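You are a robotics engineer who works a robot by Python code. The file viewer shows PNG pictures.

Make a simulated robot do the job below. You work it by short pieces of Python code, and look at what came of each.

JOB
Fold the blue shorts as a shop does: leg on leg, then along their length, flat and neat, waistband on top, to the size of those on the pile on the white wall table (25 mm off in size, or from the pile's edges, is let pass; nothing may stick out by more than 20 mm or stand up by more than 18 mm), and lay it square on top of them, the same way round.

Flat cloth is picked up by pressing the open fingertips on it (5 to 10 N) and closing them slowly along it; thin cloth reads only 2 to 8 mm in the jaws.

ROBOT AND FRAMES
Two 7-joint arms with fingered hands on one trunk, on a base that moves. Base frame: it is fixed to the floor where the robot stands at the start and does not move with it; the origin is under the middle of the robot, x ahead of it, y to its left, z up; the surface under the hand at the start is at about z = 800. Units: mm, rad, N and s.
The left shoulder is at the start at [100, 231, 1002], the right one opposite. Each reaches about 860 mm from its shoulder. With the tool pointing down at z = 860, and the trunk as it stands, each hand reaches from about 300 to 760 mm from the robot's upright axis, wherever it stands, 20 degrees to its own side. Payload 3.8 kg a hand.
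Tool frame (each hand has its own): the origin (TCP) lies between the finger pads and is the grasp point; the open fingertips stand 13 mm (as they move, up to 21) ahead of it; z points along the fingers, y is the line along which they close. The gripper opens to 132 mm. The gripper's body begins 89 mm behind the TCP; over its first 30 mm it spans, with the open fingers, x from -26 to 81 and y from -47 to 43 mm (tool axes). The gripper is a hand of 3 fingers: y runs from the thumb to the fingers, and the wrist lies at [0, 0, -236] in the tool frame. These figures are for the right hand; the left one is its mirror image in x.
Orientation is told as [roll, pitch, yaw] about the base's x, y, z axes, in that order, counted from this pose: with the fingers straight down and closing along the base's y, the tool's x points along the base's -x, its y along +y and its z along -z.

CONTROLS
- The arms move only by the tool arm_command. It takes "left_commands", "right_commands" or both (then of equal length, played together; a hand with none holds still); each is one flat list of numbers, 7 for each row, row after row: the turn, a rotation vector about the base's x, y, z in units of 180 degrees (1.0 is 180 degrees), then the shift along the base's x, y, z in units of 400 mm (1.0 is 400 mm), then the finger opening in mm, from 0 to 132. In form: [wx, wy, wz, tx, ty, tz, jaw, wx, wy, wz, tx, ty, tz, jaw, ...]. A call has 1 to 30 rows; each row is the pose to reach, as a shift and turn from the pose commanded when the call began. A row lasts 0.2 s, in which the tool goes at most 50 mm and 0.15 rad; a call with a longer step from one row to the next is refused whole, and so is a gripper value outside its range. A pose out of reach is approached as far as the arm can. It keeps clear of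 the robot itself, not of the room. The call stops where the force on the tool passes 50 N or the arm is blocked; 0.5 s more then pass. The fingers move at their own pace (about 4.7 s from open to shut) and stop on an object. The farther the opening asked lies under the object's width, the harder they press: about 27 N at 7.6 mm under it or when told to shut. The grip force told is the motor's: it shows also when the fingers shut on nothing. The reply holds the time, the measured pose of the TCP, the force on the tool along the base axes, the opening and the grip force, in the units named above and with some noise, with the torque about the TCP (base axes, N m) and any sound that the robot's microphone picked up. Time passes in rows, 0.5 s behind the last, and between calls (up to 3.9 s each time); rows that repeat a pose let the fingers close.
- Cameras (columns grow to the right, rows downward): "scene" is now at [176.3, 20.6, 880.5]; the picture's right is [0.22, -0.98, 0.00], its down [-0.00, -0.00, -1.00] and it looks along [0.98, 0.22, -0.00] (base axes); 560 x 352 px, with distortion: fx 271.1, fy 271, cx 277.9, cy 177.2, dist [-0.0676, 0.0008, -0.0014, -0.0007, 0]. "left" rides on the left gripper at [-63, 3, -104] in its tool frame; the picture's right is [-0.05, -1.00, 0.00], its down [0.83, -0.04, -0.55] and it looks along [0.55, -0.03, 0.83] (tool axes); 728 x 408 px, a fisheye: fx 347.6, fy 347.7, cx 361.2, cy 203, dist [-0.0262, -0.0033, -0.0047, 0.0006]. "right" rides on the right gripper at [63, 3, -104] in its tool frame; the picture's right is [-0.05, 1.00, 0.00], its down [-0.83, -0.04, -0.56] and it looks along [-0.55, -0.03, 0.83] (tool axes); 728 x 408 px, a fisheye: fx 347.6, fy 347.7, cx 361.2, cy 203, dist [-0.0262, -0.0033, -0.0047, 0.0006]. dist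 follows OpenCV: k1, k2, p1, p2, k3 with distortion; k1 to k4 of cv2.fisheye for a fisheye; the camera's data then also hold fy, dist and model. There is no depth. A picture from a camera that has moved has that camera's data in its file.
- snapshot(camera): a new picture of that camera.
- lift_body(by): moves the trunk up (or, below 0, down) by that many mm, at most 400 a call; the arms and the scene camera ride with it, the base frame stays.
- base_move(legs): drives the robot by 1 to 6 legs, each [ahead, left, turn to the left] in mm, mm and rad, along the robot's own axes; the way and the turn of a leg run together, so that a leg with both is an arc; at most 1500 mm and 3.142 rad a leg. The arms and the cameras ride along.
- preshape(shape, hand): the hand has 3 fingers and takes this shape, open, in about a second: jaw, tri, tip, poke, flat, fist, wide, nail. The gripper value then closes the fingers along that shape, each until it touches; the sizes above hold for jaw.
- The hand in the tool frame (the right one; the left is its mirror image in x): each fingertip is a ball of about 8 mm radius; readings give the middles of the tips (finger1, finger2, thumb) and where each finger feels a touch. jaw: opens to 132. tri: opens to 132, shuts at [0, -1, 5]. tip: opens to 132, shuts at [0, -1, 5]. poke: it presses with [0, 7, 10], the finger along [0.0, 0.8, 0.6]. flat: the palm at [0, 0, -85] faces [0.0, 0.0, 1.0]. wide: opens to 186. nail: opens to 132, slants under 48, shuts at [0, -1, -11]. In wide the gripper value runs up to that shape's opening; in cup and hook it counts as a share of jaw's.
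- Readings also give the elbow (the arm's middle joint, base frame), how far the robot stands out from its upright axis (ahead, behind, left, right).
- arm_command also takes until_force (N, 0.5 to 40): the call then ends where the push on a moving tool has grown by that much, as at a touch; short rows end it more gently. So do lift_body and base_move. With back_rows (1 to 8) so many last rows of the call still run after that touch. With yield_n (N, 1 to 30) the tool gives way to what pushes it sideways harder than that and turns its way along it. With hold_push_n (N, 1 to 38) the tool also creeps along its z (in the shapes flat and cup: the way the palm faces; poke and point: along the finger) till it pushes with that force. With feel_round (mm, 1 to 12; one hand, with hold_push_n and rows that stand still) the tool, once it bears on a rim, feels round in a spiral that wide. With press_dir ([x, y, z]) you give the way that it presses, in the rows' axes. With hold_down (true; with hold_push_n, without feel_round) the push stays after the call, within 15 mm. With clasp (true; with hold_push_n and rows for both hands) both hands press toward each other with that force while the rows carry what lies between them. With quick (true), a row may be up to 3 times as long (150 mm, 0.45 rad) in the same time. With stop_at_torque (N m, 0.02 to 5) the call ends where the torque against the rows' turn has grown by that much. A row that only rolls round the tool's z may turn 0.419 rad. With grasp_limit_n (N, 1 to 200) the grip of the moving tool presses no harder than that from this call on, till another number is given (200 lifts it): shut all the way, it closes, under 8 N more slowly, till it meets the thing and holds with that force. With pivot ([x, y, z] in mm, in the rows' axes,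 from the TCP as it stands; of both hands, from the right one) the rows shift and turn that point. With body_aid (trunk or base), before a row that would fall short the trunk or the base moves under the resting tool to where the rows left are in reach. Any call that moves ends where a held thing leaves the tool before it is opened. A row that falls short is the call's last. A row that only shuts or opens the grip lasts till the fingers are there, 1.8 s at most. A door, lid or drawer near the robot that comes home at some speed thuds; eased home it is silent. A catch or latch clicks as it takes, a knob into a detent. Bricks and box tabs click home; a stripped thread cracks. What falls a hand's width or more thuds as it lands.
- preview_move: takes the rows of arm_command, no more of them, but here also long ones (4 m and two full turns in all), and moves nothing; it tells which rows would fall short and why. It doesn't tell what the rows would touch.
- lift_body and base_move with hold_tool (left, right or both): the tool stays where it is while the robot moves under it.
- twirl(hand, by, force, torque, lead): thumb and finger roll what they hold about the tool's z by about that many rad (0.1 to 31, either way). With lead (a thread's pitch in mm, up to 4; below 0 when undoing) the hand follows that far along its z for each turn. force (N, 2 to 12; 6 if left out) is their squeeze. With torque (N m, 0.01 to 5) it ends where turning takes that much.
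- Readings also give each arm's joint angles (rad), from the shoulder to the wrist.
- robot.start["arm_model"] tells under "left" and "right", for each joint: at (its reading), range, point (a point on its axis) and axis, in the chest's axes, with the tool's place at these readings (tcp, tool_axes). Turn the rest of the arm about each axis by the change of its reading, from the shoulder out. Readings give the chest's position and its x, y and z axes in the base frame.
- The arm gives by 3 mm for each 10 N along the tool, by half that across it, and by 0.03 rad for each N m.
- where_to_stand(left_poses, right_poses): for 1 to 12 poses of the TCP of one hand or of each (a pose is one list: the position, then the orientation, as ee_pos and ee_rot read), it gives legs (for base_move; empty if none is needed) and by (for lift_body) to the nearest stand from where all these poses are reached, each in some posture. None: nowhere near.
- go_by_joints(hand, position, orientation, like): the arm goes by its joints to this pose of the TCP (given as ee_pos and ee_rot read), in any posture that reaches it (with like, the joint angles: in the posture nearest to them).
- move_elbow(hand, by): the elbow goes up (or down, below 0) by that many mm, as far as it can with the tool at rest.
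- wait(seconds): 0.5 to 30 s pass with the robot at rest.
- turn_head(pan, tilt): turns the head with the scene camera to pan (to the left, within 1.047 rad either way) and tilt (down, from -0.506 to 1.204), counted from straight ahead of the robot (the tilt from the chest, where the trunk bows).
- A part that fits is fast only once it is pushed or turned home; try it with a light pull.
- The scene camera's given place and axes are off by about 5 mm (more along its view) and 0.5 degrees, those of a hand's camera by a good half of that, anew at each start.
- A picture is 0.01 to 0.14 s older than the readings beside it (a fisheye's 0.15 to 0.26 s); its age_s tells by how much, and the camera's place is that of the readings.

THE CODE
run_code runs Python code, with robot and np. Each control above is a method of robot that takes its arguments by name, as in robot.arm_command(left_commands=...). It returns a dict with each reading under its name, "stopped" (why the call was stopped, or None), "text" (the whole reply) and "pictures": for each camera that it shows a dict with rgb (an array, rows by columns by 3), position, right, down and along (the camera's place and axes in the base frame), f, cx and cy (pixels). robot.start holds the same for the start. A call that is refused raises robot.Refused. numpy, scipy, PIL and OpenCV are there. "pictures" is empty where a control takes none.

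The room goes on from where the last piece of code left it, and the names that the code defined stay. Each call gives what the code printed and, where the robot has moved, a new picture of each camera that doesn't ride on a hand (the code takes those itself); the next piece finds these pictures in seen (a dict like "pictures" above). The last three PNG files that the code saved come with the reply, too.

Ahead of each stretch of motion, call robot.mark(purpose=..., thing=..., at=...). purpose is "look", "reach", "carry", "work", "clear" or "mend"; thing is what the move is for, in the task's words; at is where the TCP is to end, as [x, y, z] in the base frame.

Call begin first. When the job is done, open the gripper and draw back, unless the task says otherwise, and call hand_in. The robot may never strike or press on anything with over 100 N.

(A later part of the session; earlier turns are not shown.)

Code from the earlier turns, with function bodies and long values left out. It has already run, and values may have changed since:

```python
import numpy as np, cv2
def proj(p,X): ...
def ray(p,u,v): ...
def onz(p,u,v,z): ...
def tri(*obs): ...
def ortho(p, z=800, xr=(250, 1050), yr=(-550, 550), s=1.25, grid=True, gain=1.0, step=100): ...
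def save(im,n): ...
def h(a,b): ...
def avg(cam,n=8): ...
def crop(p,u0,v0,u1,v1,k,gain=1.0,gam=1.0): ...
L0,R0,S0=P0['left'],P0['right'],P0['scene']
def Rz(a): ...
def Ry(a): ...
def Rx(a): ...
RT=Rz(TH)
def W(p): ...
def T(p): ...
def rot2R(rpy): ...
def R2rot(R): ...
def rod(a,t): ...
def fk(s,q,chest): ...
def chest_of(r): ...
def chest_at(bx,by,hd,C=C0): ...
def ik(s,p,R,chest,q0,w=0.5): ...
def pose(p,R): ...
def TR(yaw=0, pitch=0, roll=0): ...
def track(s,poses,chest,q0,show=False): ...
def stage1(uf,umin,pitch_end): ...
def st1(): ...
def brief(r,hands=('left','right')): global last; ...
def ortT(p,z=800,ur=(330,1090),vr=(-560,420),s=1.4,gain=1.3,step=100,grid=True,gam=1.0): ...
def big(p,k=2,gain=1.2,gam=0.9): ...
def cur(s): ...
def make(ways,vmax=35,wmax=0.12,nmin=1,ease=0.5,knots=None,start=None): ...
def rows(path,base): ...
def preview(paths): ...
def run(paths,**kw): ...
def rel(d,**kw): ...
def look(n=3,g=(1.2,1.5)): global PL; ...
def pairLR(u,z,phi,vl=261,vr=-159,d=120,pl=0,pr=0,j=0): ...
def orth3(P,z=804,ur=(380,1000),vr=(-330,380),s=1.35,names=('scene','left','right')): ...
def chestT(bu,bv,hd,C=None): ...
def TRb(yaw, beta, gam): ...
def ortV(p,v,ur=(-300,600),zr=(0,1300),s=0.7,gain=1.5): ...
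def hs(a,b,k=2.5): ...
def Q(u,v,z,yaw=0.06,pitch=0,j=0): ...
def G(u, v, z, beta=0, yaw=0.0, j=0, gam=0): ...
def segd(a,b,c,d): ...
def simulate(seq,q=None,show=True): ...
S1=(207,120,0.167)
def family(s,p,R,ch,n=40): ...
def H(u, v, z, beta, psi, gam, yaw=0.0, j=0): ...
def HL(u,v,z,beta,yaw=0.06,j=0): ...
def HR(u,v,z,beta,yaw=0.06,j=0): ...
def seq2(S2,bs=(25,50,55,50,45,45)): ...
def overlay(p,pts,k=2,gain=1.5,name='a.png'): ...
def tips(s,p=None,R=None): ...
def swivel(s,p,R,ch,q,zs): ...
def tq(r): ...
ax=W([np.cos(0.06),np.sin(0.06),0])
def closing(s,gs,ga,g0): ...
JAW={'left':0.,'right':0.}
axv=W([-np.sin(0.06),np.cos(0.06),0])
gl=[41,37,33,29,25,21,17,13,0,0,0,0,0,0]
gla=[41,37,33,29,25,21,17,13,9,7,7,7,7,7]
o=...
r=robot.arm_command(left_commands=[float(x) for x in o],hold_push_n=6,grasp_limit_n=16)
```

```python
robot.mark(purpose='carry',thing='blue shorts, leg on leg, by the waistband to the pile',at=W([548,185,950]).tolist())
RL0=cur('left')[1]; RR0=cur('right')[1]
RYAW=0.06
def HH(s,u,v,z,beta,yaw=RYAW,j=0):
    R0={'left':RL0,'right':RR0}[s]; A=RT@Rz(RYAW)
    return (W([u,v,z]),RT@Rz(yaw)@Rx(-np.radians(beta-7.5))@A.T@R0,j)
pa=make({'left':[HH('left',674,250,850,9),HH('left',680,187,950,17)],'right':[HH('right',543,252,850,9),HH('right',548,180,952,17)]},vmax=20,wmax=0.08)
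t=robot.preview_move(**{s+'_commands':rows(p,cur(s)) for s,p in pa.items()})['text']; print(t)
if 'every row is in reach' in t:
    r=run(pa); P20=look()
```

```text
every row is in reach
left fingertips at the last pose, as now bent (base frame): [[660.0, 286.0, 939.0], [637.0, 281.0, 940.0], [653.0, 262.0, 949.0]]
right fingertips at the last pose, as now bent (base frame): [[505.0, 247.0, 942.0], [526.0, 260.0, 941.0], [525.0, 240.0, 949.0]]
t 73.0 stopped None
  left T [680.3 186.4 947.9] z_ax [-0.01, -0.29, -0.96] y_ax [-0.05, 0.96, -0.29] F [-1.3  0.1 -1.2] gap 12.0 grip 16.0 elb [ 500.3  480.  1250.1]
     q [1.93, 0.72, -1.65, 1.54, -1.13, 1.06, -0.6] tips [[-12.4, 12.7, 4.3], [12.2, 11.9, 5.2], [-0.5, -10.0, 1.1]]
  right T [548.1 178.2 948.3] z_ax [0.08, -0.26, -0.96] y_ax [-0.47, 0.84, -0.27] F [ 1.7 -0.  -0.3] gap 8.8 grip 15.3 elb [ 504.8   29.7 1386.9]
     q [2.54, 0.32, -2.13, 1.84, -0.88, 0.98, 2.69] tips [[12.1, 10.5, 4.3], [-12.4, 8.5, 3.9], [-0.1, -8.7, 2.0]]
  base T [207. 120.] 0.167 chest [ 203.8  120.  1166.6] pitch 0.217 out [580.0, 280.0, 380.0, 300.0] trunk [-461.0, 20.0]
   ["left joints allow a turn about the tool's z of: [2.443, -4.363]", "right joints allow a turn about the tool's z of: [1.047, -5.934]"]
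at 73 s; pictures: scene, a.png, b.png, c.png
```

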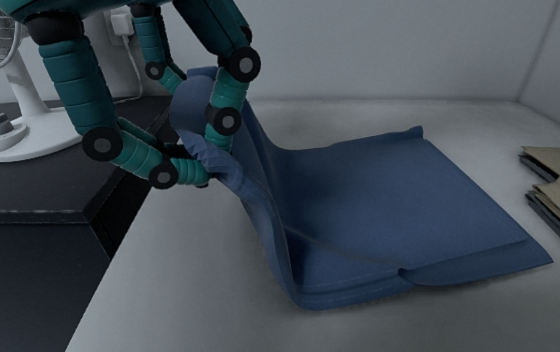

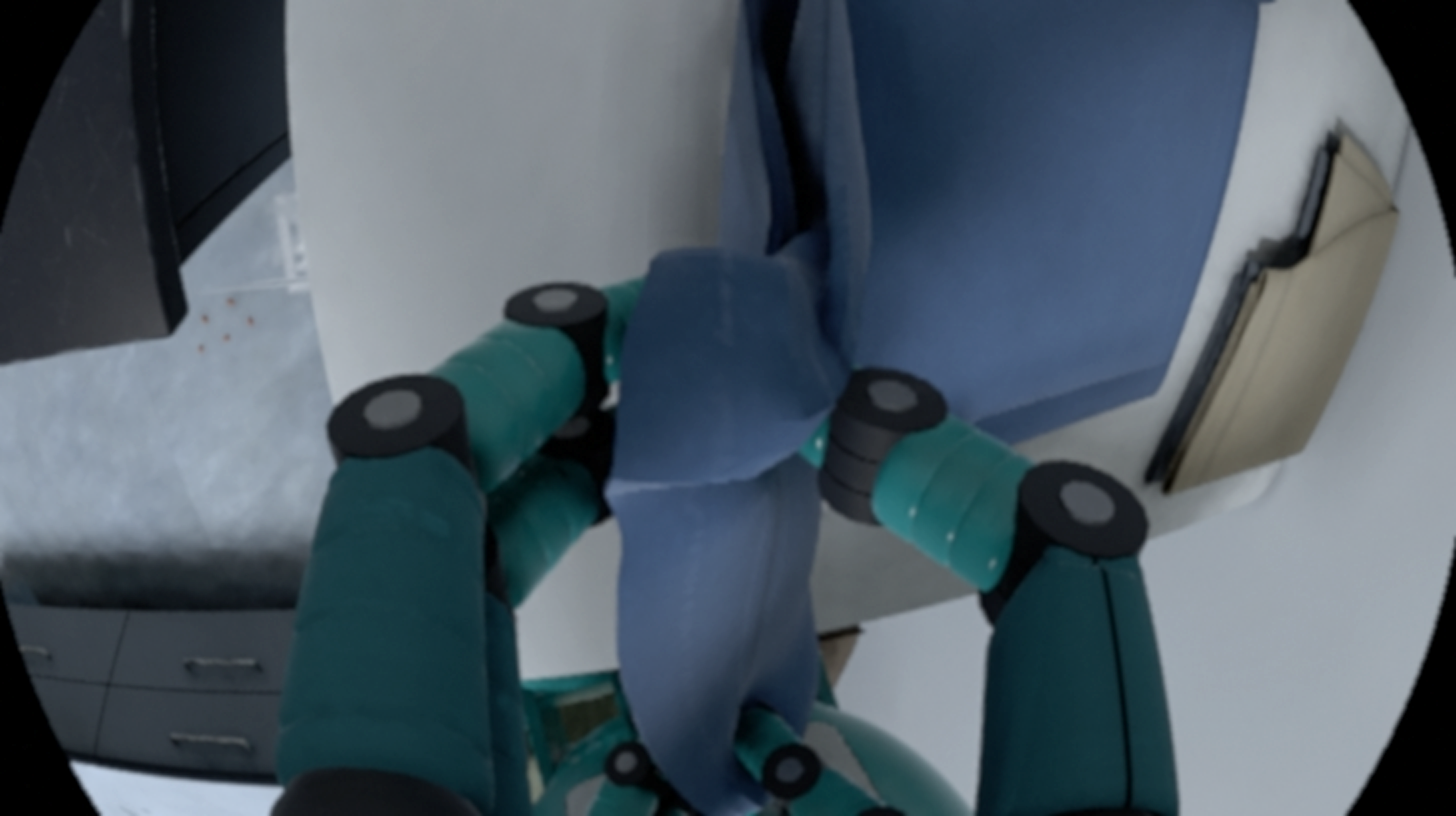

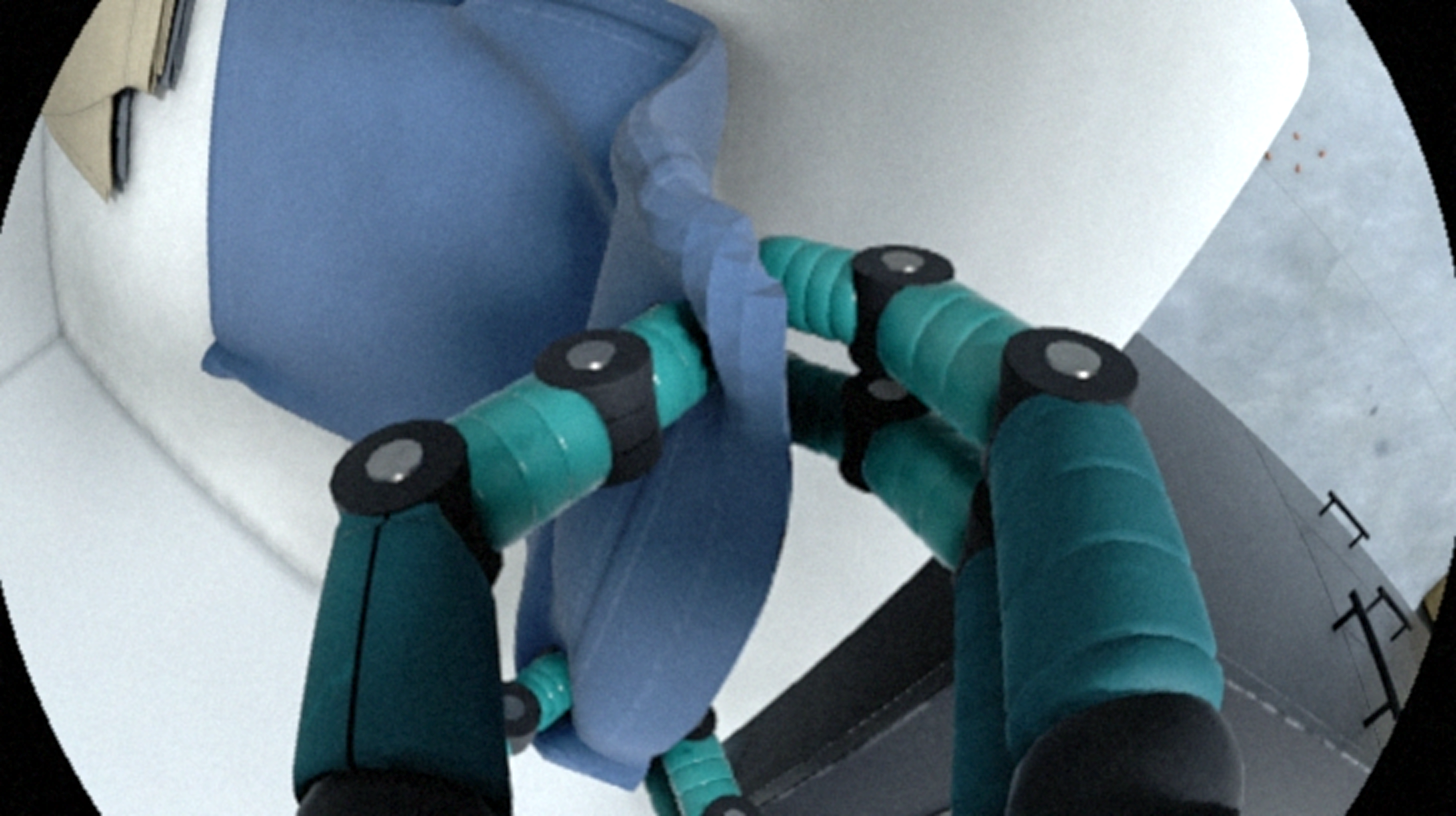

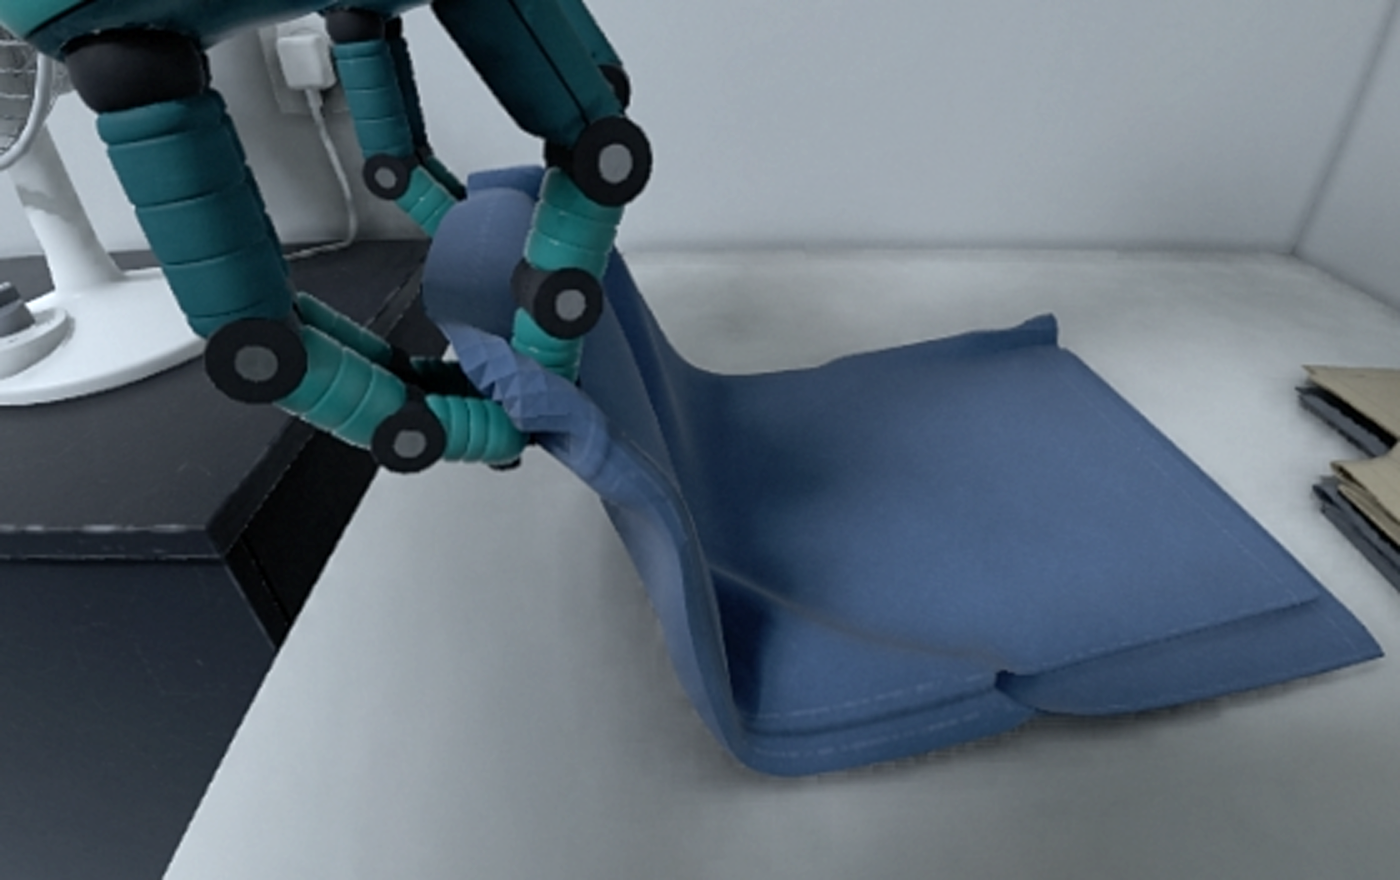

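```python
def PR(u,v,z,beta,yaw=RYAW,d=130,dz=0):
    return HH('left',u+d*np.cos(yaw),v+d*np.sin(yaw),z+dz,beta,yaw),HH('right',u,v,z,beta,yaw)
def seq3(S2):
    return [(S1,*PR(555,60,1075,25)),(S2,*PR(555,60,1075,25)),(S2,*PR(560,-150,1285,45)),(S2,*PR(500,-170,1295,50,0)),(S2,*PR(500,-330,1285,52,0)),(S2,*PR(500,-465,1110,50,0)),(S2,*PR(500,-350,950,45,0)),(S2,*PR(500,-248,850,45,0))]
for S2 in [(170,40,-0.55),(185,20,-0.6)]:
    print(simulate(seq3(S2)))
```

```text
[207.0, 120.0, 0.17] [ 555.   60. 1075.] err 0 0 L [2.1, 0.6, -1.5, 1.3, -1.0, 1.1, -0.5] R [2.8, 0.7, -2.2, 2.1, -0.8, 1.3, 2.5] elbR [ 465.  -83. 1462.] elbL [ 512.  411. 1294.] dd 132
[170.0, 40.0, -0.55] [ 555.   60. 1075.] err 0 0 L [2.0, 1.8, -1.6, 2.1, -1.1, 1.1, -0.4] R [2.7, -0.1, -1.8, 1.1, -0.8, 1.5, 2.0] elbR [ 337.  -62. 1361.] elbL [ 551.  434. 1287.] dd 142
[170.0, 40.0, -0.55] [ 560. -150. 1285.] err 0 0 L [2.2, 1.3, -1.4, 1.6, -0.9, 1.1, -0.2] R [2.9, 0.3, -1.9, 1.1, -1.0, 1.8, 1.6] elbR [ 279. -146. 1451.] elbL [ 602.  292. 1349.] dd 149
[170.0, 40.0, -0.55] [ 500. -170. 1295.] err 0 0 L [2.3, 1.3, -1.4, 1.7, -0.9, 1.0, -0.1] R [3.0, 0.4, -1.9, 1.4, -1.0, 1.8, 1.7] elbR [ 240. -164. 1479.] elbL [ 599.  292. 1354.] dd 152
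[170.0, 40.0, -0.55] [ 500. -330. 1285.] err 0 0 L [2.3, 0.8, -1.5, 1.3, -1.0, 0.9, -0.1] R [2.9, 0.7, -2.1, 1.6, -1.3, 1.7, 1.6] elbR [ 211. -263. 1479.] elbL [ 597.  142. 1356.] dd 151
[170.0, 40.0, -0.55] [ 500. -465. 1110.] err 0 0 L [2.0, 0.3, -1.5, 0.8, -1.1, 0.7, -0.2] R [2.6, 0.8, -2.3, 1.8, -1.6, 1.3, 1.8] elbR [ 234. -355. 1418.] elbL [ 566.    6. 1253.] dd 149
[170.0, 40.0, -0.55] [ 500. -350.  950.] err 0 0 L [1.9, 0.6, -1.8, 1.4, -1.3, 0.3, 0.1] R [2.3, 0.5, -2.2, 1.9, -1.6, 1.3, 2.3] elbR [ 334. -313. 1348.] elbL [ 624.   89. 1240.] dd 152
[170.0, 40.0, -0.55] [ 500. -248.  850.] err 0 0 L [1.7, 0.8, -1.8, 1.7, -2.0, 0.3, 0.6] R [2.2, 0.2, -2.2, 1.8, -1.6, 1.3, 2.5] elbR [ 395. -240. 1262.] elbL [ 653.  170. 1178.] dd 152
{'e': np.float64(0.0020999102639554738), 'ev': np.float64(-354.646785677736), 'q6': np.float64(1.8336584594939402), 'dd': np.float64(131.9501145108895)}
[207.0, 120.0, 0.17] [ 555.   60. 1075.] err 0 0 L [2.1, 0.6, -1.5, 1.3, -1.0, 1.1, -0.5] R [2.8, 0.7, -2.2, 2.1, -0.8, 1.3, 2.5] elbR [ 465.  -83. 1462.] elbL [ 512.  411. 1294.] dd 132
[185.0, 20.0, -0.6] [ 555.   60. 1075.] err 0 0 L [2.0, 2.0, -1.6, 2.2, -1.1, 1.2, -0.4] R [2.8, -0.2, -1.7, 1.0, -0.8, 1.5, 2.0] elbR [ 338.  -64. 1356.] elbL [ 549.  433. 1277.] dd 141
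[185.0, 20.0, -0.6] [ 560. -150. 1285.] err 0 0 L [2.3, 1.4, -1.4, 1.7, -0.9, 1.1, -0.1] R [2.9, 0.2, -1.9, 1.1, -1.0, 1.8, 1.6] elbR [ 283. -152. 1451.] elbL [ 619.  294. 1343.] dd 151
[185.0, 20.0, -0.6] [ 500. -170. 1295.] err 0 0 L [2.3, 1.4, -1.4, 1.8, -1.0, 1.0, 0.0] R [3.0, 0.4, -1.8, 1.4, -1.0, 1.9, 1.7] elbR [ 248. -176. 1477.] elbL [ 616.  292. 1349.] dd 152
[185.0, 20.0, -0.6] [ 500. -330. 1285.] err 0 0 L [2.3, 1.0, -1.5, 1.5, -1.1, 0.9, 0.0] R [2.9, 0.7, -2.0, 1.6, -1.3, 1.7, 1.6] elbR [ 218. -279. 1478.] elbL [ 624.  146. 1361.] dd 152
[185.0, 20.0, -0.6] [ 500. -465. 1110.] err 0 0 L [2.0, 0.5, -1.6, 1.1, -1.2, 0.6, -0.0] R [2.6, 0.8, -2.2, 1.9, -1.6, 1.4, 1.8] elbR [ 238. -373. 1415.] elbL [ 612.   13. 1274.] dd 152
[185.0, 20.0, -0.6] [ 500. -350.  950.] err 0 0 L [2.0, 0.8, -1.9, 1.6, -1.6, 0.3, 0.4] R [2.3, 0.5, -2.2, 1.9, -1.6, 1.3, 2.3] elbR [ 341. -330. 1342.] elbL [ 653.   82. 1254.] dd 152
[185.0, 20.0, -0.6] [ 500. -248.  850.] err 0 0 L [1.6, 1.0, -1.7, 1.8, -2.3, 0.3, 0.7] R [2.2, 0.1, -2.1, 1.8, -1.6, 1.4, 2.5] elbR [ 401. -254. 1254.] elbL [ 680.  174. 1166.] dd 152
{'e': np.float64(0.0010007495237125132), 'ev': np.float64(-372.965199678352), 'q6': np.float64(1.8733774864333992), 'dd': np.float64(131.9501145108895)}
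at 73 s; pictures: none, as the robot has not moved
```

```python
def go2(ws,vmax=25,wmax=0.08,**kw):
    pa=make({'left':[w[0] for w in ws],'right':[w[1] for w in ws]},vmax=vmax,wmax=wmax,**kw)
    t=robot.preview_move(**{s+'_commands':rows(p,cur(s)) for s,p in pa.items()})['text']
    if 'every row is in reach' not in t: print(t); return None
    return run(pa)
robot.mark(purpose='carry',thing='blue shorts, leg on leg, by the waistband to the pile',at=W([555,60,1080]).tolist())
r=go2([PR(555,60,1080,26)],vmax=28)
if r and not r['stopped']:
    dsp=Rz(-0.167)@np.array([175-207,30-120,0]); tn=-0.57-0.167; way=Rz(-tn/2)@dsp/np.sinc(tn/2/np.pi)
    r=robot.base_move(legs=[[float(way[0]),float(way[1]),tn]],hold_tool='both'); brief(r)
    P21=look()
```

```text
t 75.4 stopped None
  left T [ 684.4   68.2 1079.8] z_ax [0.01, -0.43, -0.9] y_ax [-0.04, 0.9, -0.43] F [-0.2  0.5 -1.5] gap 11.2 grip 15.5 elb [ 508.9  413.4 1291. ]
     q [2.09, 0.56, -1.46, 1.35, -0.98, 1.15, -0.54] tips [[-12.4, 12.7, 4.3], [12.2, 11.9, 5.2], [-0.5, -9.8, 2.2]]
  right T [ 554.8   60.  1080.3] z_ax [0.09, -0.41, -0.91] y_ax [-0.46, 0.79, -0.4] F [ 0.9 -0.1 -0.7] gap 8.8 grip 16.2 elb [ 479.1  -92.9 1449.8]
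     q [2.71, 0.73, -2.09, 2.04, -0.86, 1.36, 2.56] tips [[12.1, 10.5, 4.3], [-12.0, 8.8, 3.8], [-0.1, -8.7, 2.0]]
  base T [207. 120.] 0.167 chest [ 204.2  120.3 1166.1] pitch 0.219 out [560.0, 280.0, 310.0, 330.0] trunk [-461.0, 20.0]
   ["left joints allow a turn about the tool's z of: [2.443, -4.363]", "right joints allow a turn about the tool's z of: [0.698, -5.934]"]
t 82.2 stopped None
  left T [ 685.1   68.5 1078.7] z_ax [-0.0, -0.43, -0.9] y_ax [-0.05, 0.9, -0.43] F [-0.3  0.2 -1.6] gap 10.8 grip 16.3 elb [ 541.7  433.3 1281. ]
     q [1.96, 1.87, -1.56, 2.08, -1.05, 1.16, -0.39] tips [[-12.2, 12.6, 5.7], [11.9, 10.2, 4.0], [0.8, -8.9, 1.7]]
  right T [ 555.5   60.6 1080. ] z_ax [0.09, -0.41, -0.91] y_ax [-0.46, 0.79, -0.4] F [ 0.  -0.4 -0.9] gap 8.8 grip 16.5 elb [ 341.4  -65.9 1344.1]
     q [2.69, -0.19, -1.69, 0.96, -0.91, 1.61, 2.02] tips [[12.1, 10.5, 4.3], [-12.0, 8.8, 3.8], [-0.1, -8.7, 2.0]]
  base T [170.9  28.3] -0.567 chest [ 173.3   29.7 1165.7] pitch 0.221 out [460.0, 280.0, 620.0, 310.0] trunk [-461.0, 21.0]
at 83 s; pictures: scene, a.png, b.png, c.png
```

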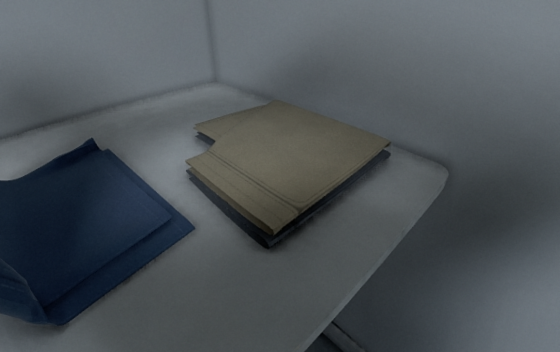

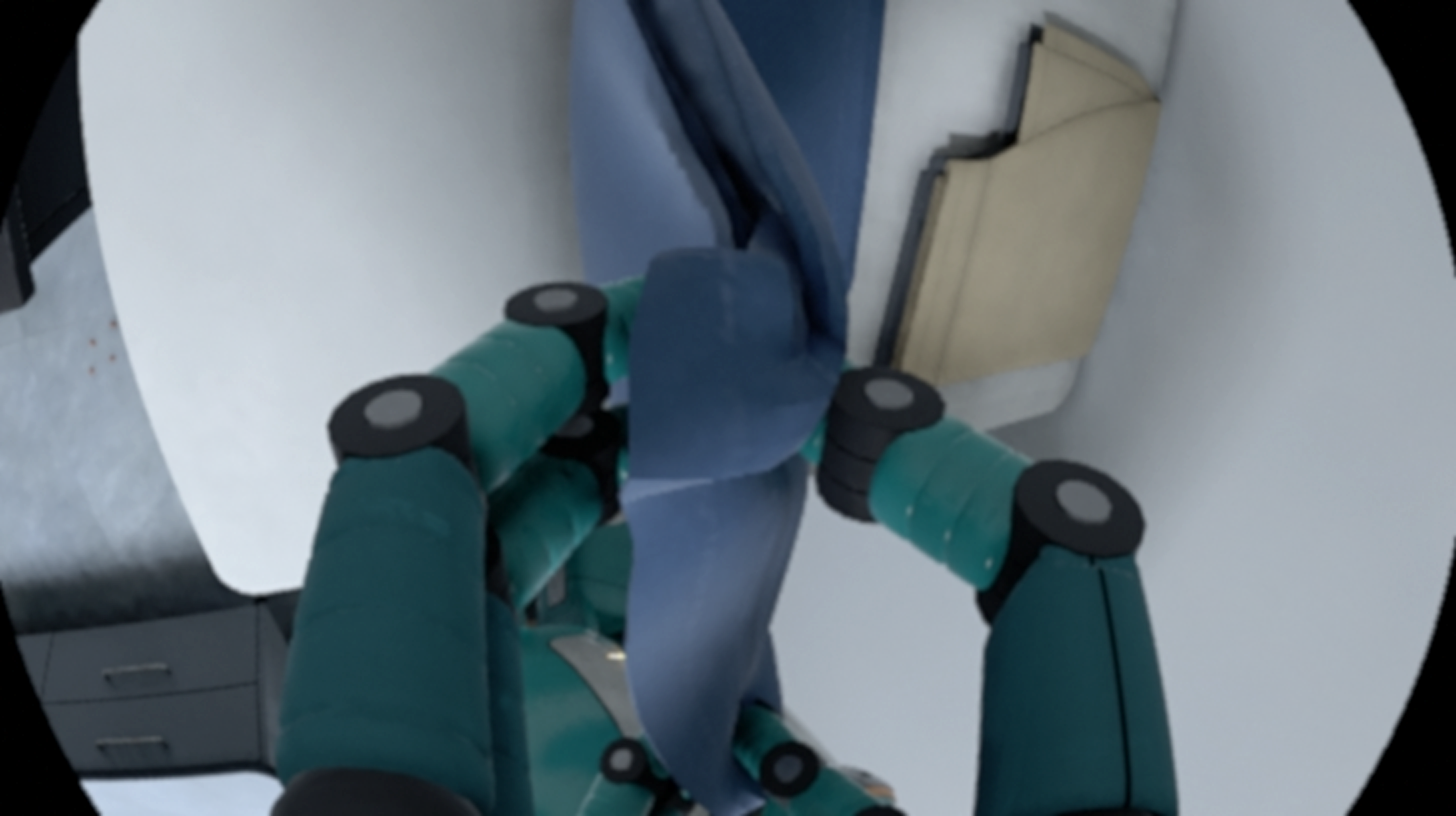

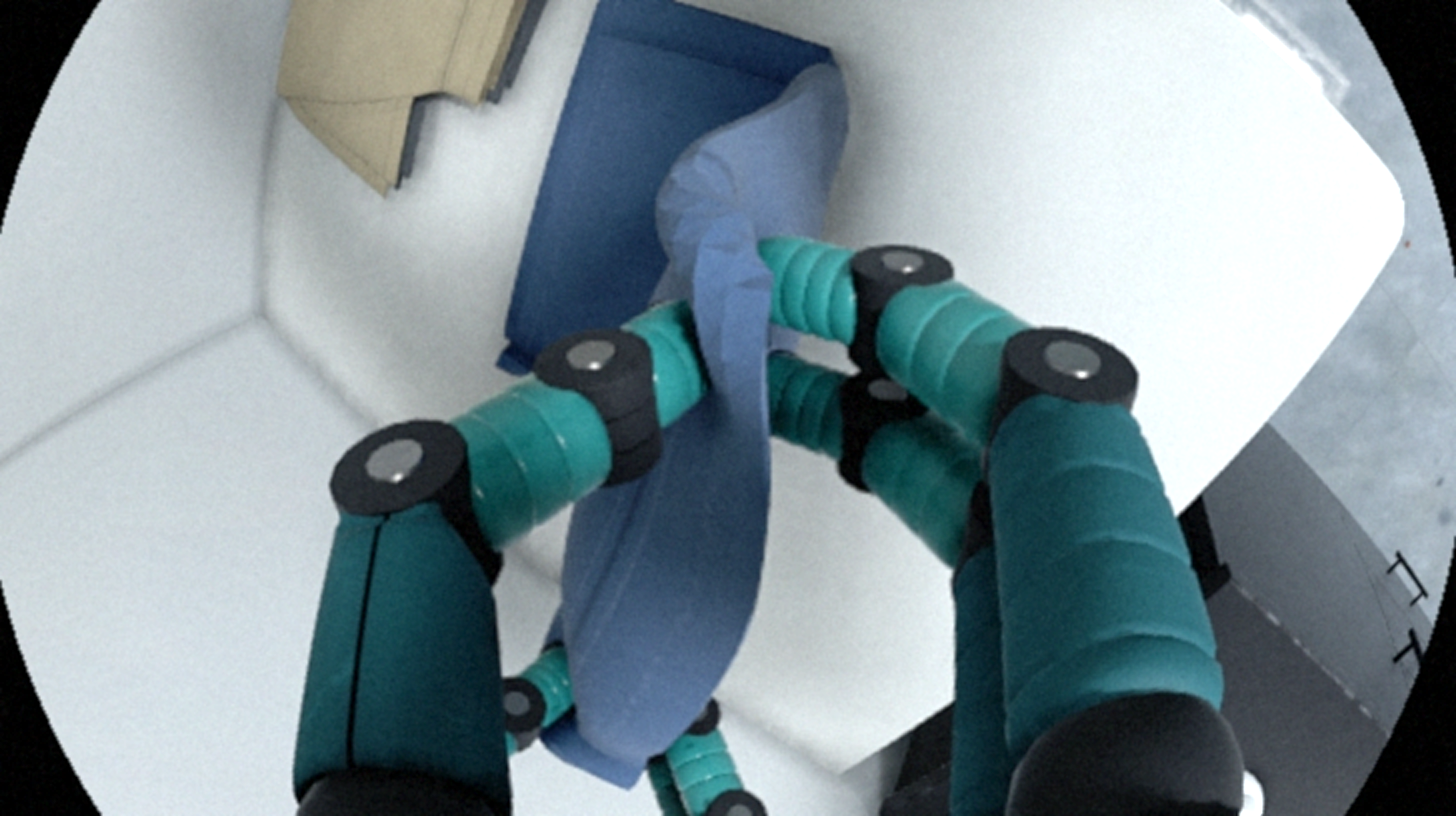

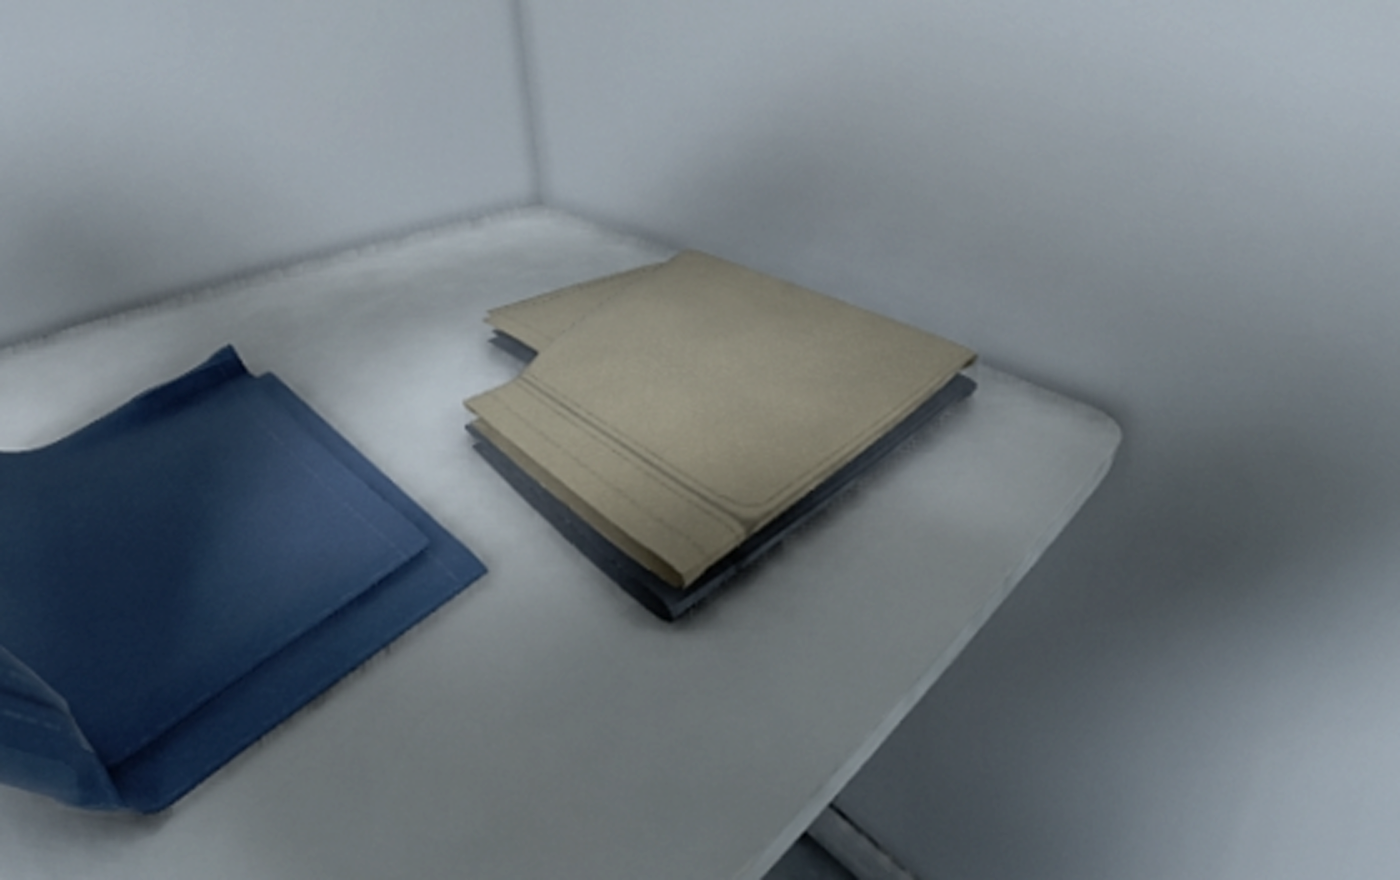

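```python
S=avg('scene',8); P21['scene']=S; L=P21['left']; R_=P21['right']
for n,obs in [('near waist',[(S,*hs(688,575)),(R0,*h(660,112))]),
              ('far waist',[(S,*hs(464,402)),(R0,*h(719,405))]),
              ('near fold',[(S,*hs(978,356)),(R0,*h(274,238)),(L,*h(1085,355))]),
              ('far fold',[(S,*hs(690,251)),(R0,*h(425,540)),(L,*h(1160,100))]),
              ('far hem',[(S,*hs(488,311)),(R0,*h(644,541)),(L,*h(1047,12))]),
              ('dark near waist',[(S,*hs(672,615)),(R0,*h(676,104))]),
              ('dark near fold',[(S,*hs(976,386)),(R0,*h(292,217))]),
              ('room corner',[(S,*hs(541,204)),(R0,*h(521,712)),(R_,*h(262,316))])]:
    X,e=tri(*obs); print(n,T(X),e)
save(ortT(S,828,ur=(420,860),vr=(-560,-150),s=2.2,step=50,gain=1.7),'a.png')
save(ortT(R0,828,ur=(420,860),vr=(-560,-150),s=2.2,step=50,gain=1.7),'b.png')
save(ortT(S,801,ur=(350,1100),vr=(-620,0),s=1.3,step=50,gain=1.8),'c.png')
```

```text
near waist [ 464.2 -217.3  832.8] [array([-1., -0.]), array([-0.8, -0.5])]
far waist [ 657.2 -222.2  824.2] [array([-1.3, -0.1]), array([-1.2, -0.5])]
near fold [ 473.8 -482.8  833.1] [array([ 1.5, -3. ]), array([-1.1,  1.9]), array([-3.4, -0.7])]
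far fold [ 746.5 -488.   828.1] [array([-0.5, -1.9]), array([-2.4,  2. ]), array([-4.2, -0.5])]
far hem [ 784.9 -309.4  814.8] [array([-0.9, -1.6]), array([-2.9,  2.4]), array([-5. ,  0.5])]
dark near waist [ 464.5 -209.3  815.3] [array([-0.4, -0. ]), array([-0.3, -0.2])]
dark near fold [ 467.  -474.4  812.1] [array([ 0.7, -0. ]), array([0.5, 0.4])]
room corner [1060.6 -534.5  793.1] [array([-0.9, -0.2]), array([-1.1, -0.6]), array([0. , 0.1])]
at 83 s; pictures: a.png, b.png, c.png
```

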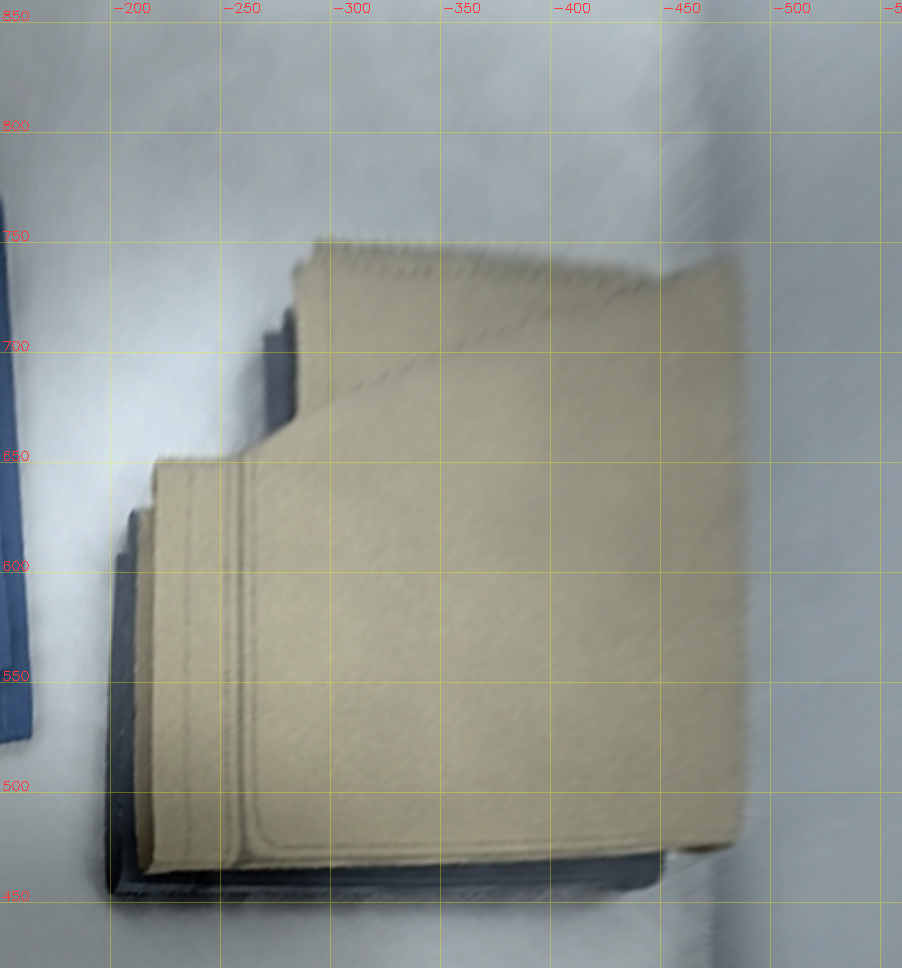

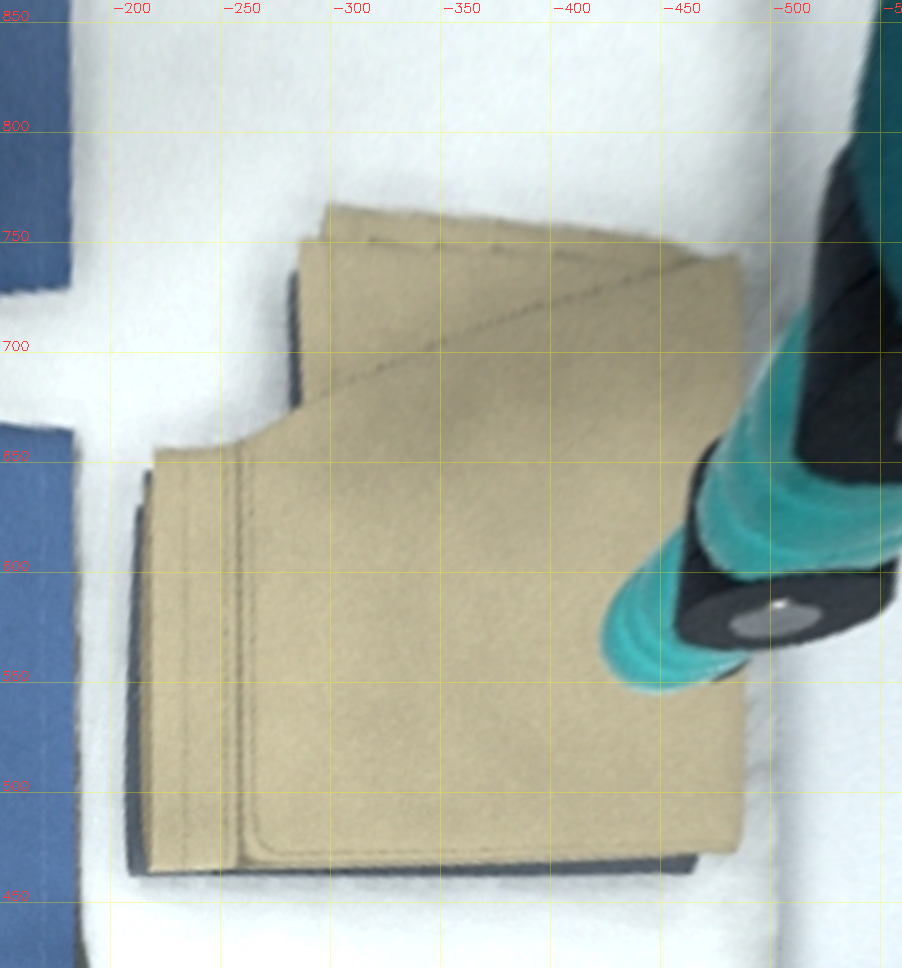

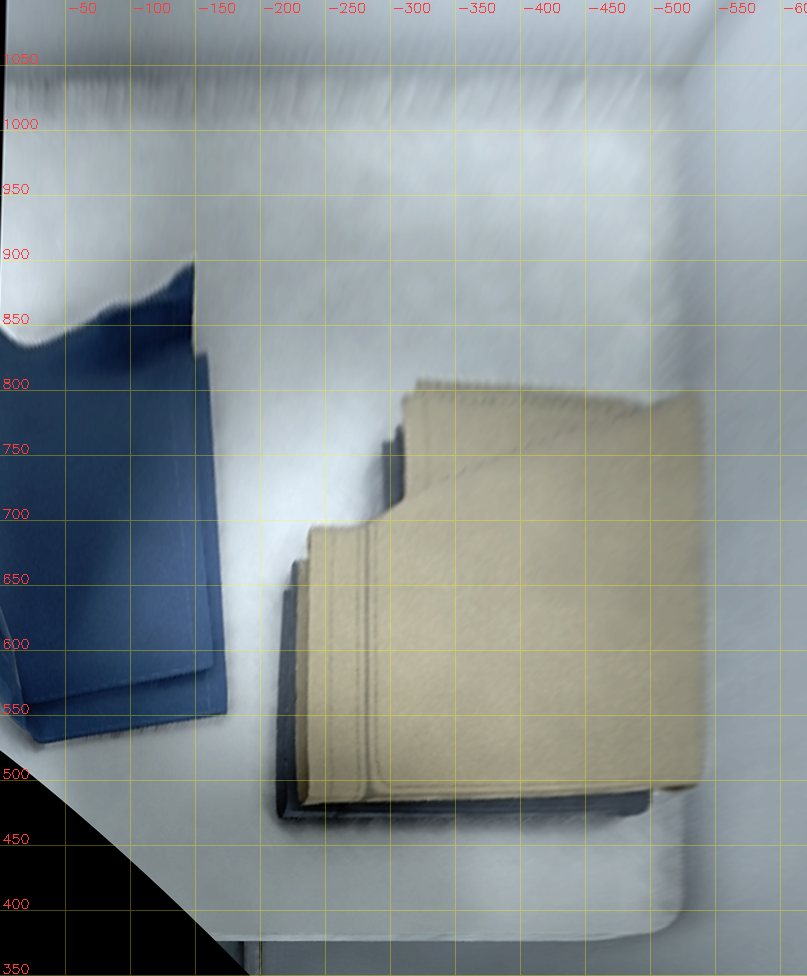

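```python
def go2(ws,vmax=25,wmax=0.08,rk={},**kw):
    pa=make({'left':[w[0] for w in ws],'right':[w[1] for w in ws]},vmax=vmax,wmax=wmax,**kw)
    t=robot.preview_move(**{s+'_commands':rows(p,cur(s)) for s,p in pa.items()})['text']
    if 'every row is in reach' not in t: print(t); return None
    return run(pa,**rk)
robot.mark(purpose='carry',thing='blue shorts, leg on leg, by the waistband to the pile',at=W([505,-140,1290]).tolist())
r=go2([PR(552,-80,1215,40),PR(535,-125,1272,46,0.03),PR(505,-140,1290,48,0.0)],vmax=24,rk=dict(grasp_limit_n=21))
P22=look()
```

```text
t 86.6 stopped None
  left T [ 634.4 -140.2 1289.8] z_ax [-0.02, -0.74, -0.67] y_ax [0.0, 0.67, -0.74] F [-2.  -0.4 -2.6] gap 9.6 grip 21.0 elb [ 599.5  311.  1339. ]
     q [2.22, 1.42, -1.34, 1.79, -0.94, 1.06, -0.07] tips [[-12.1, 12.1, 4.8], [12.0, 10.1, 4.1], [0.1, -7.7, 2.8]]
  right T [ 504.8 -140.4 1289.7] z_ax [0.07, -0.72, -0.69] y_ax [-0.42, 0.6, -0.68] F [ 1.9 -0.  -0.8] gap 5.6 grip 21.6 elb [ 259.4 -162.5 1464. ]
     q [2.9, 0.31, -1.8, 1.31, -1.04, 1.92, 1.77] tips [[11.2, 8.6, 4.9], [-12.0, 8.0, 4.6], [-0.1, -8.3, 3.2]]
  base T [170.8  28.3] -0.567 chest [ 172.9   29.6 1166.1] pitch 0.22 out [510.0, 280.0, 540.0, 300.0] trunk [-461.0, 21.0]
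   ["left joints allow a turn about the tool's z of: [2.967, -3.491]", "right joints allow a turn about the tool's z of: [1.222, -4.712]"]
at 90 s; pictures: scene, a.png, b.png, c.png
```

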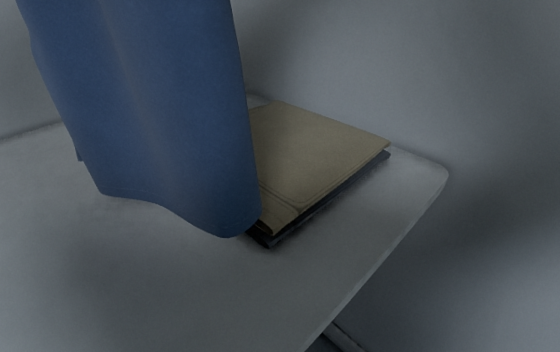

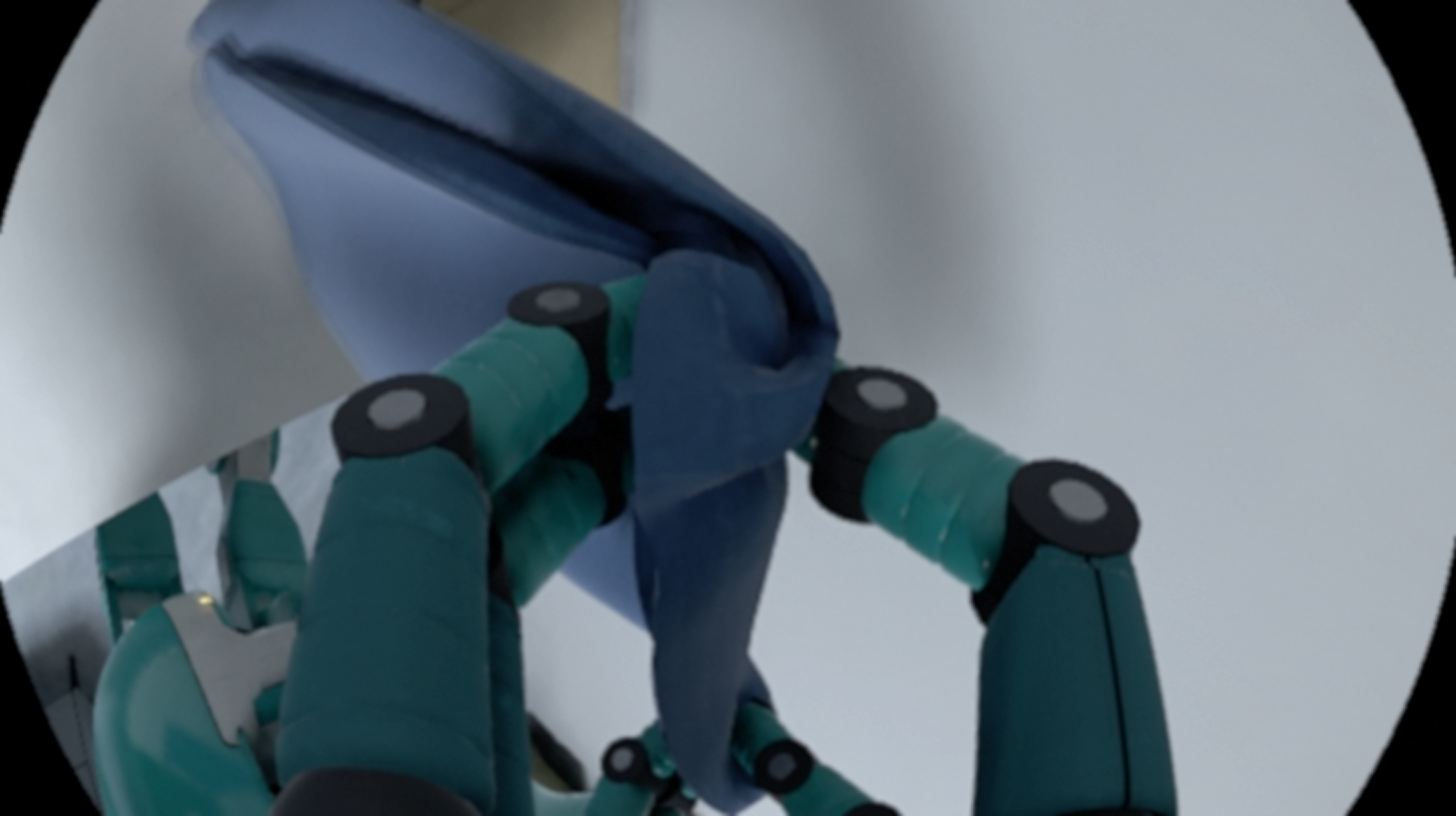

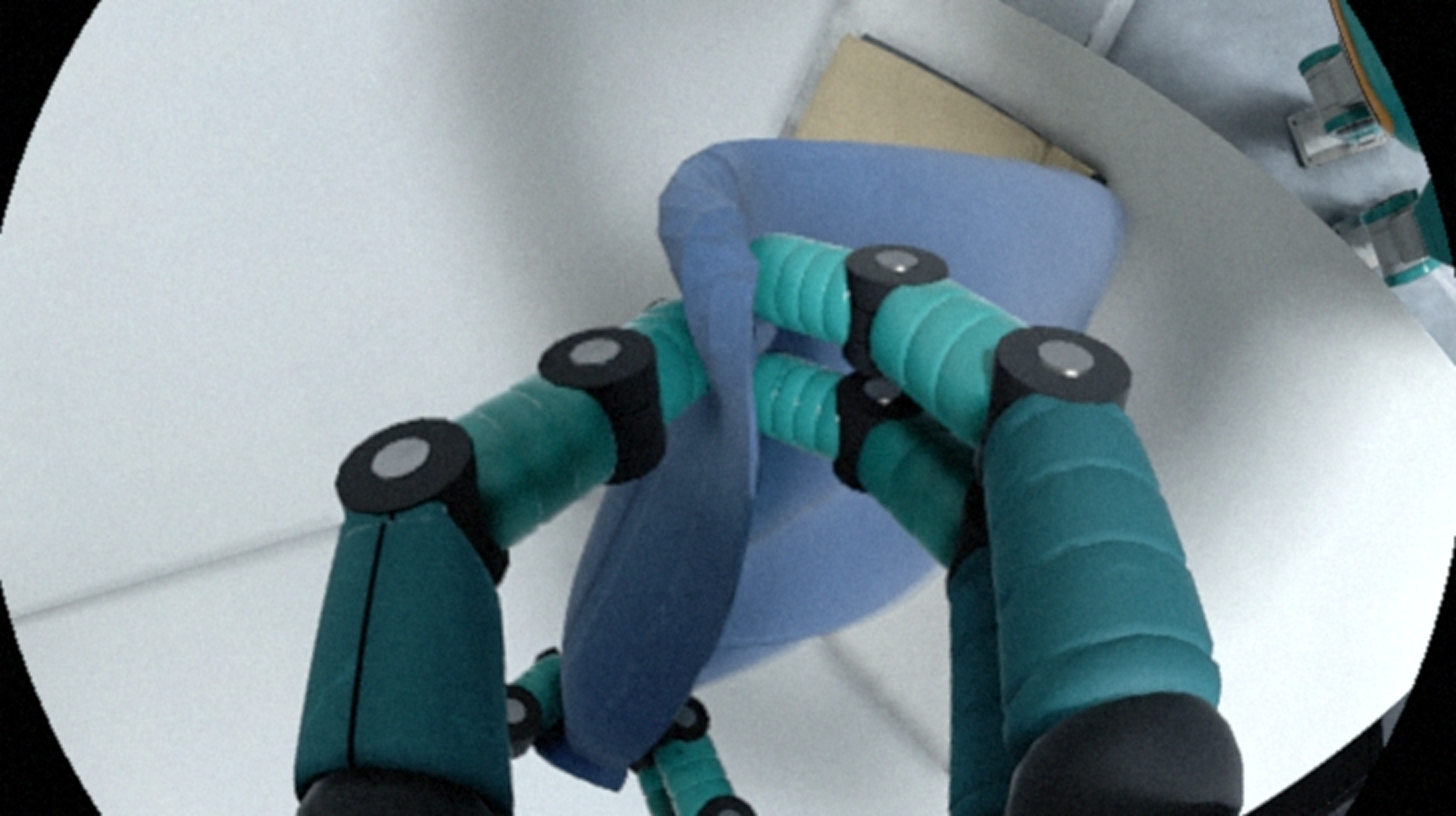

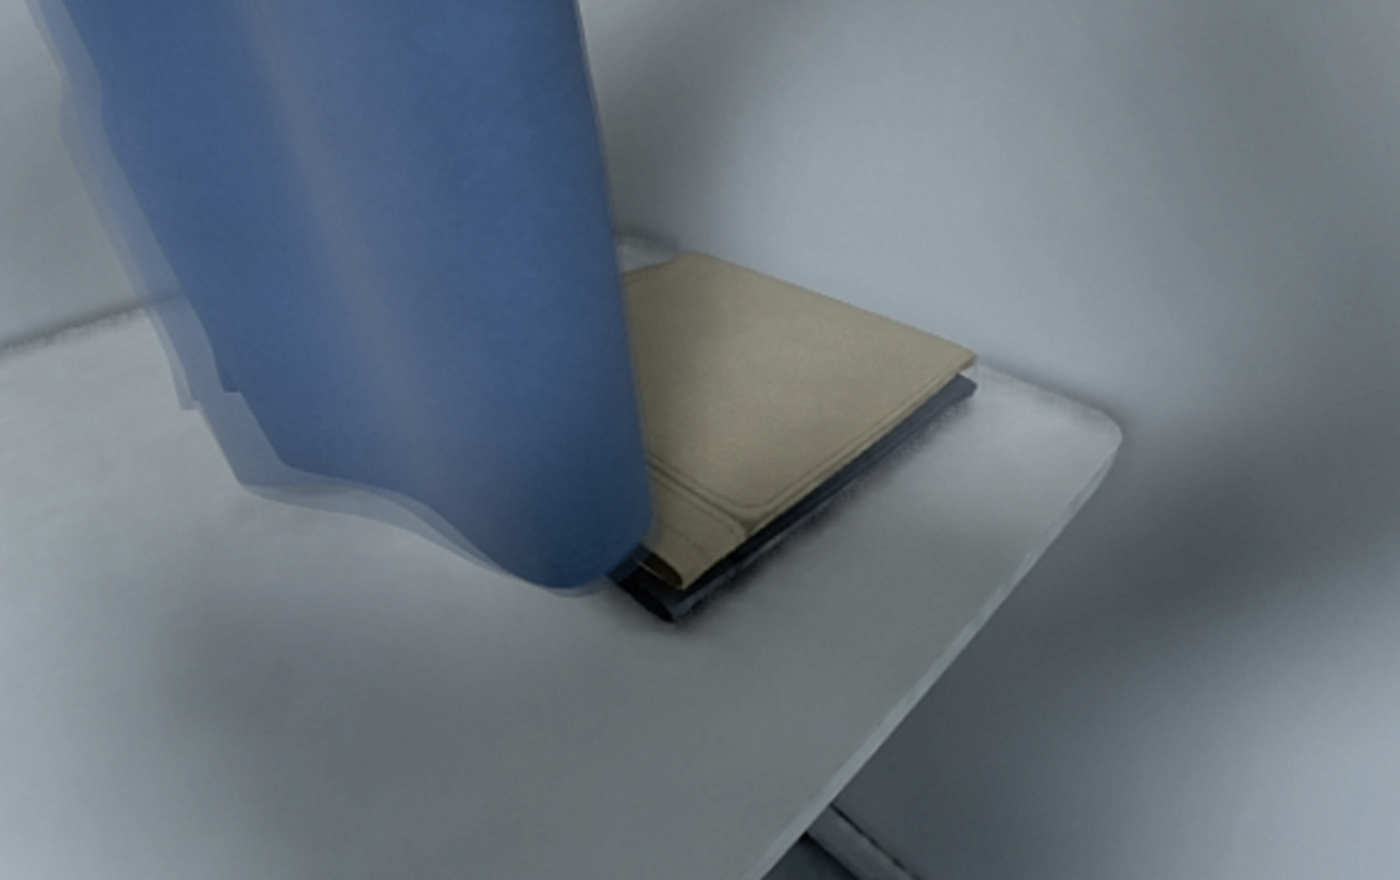

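```python
P23={c:robot.snapshot(camera=c)['pictures'][c] for c in ['scene','left','right']}
save(big(P23['scene'],2.5,1.7),'c.png'); save(big(P23['left'],2,1.3),'a.png'); save(big(P23['right'],2,1.5),'b.png')
```

```text
at 93 s; pictures: c.png, a.png, b.png
```

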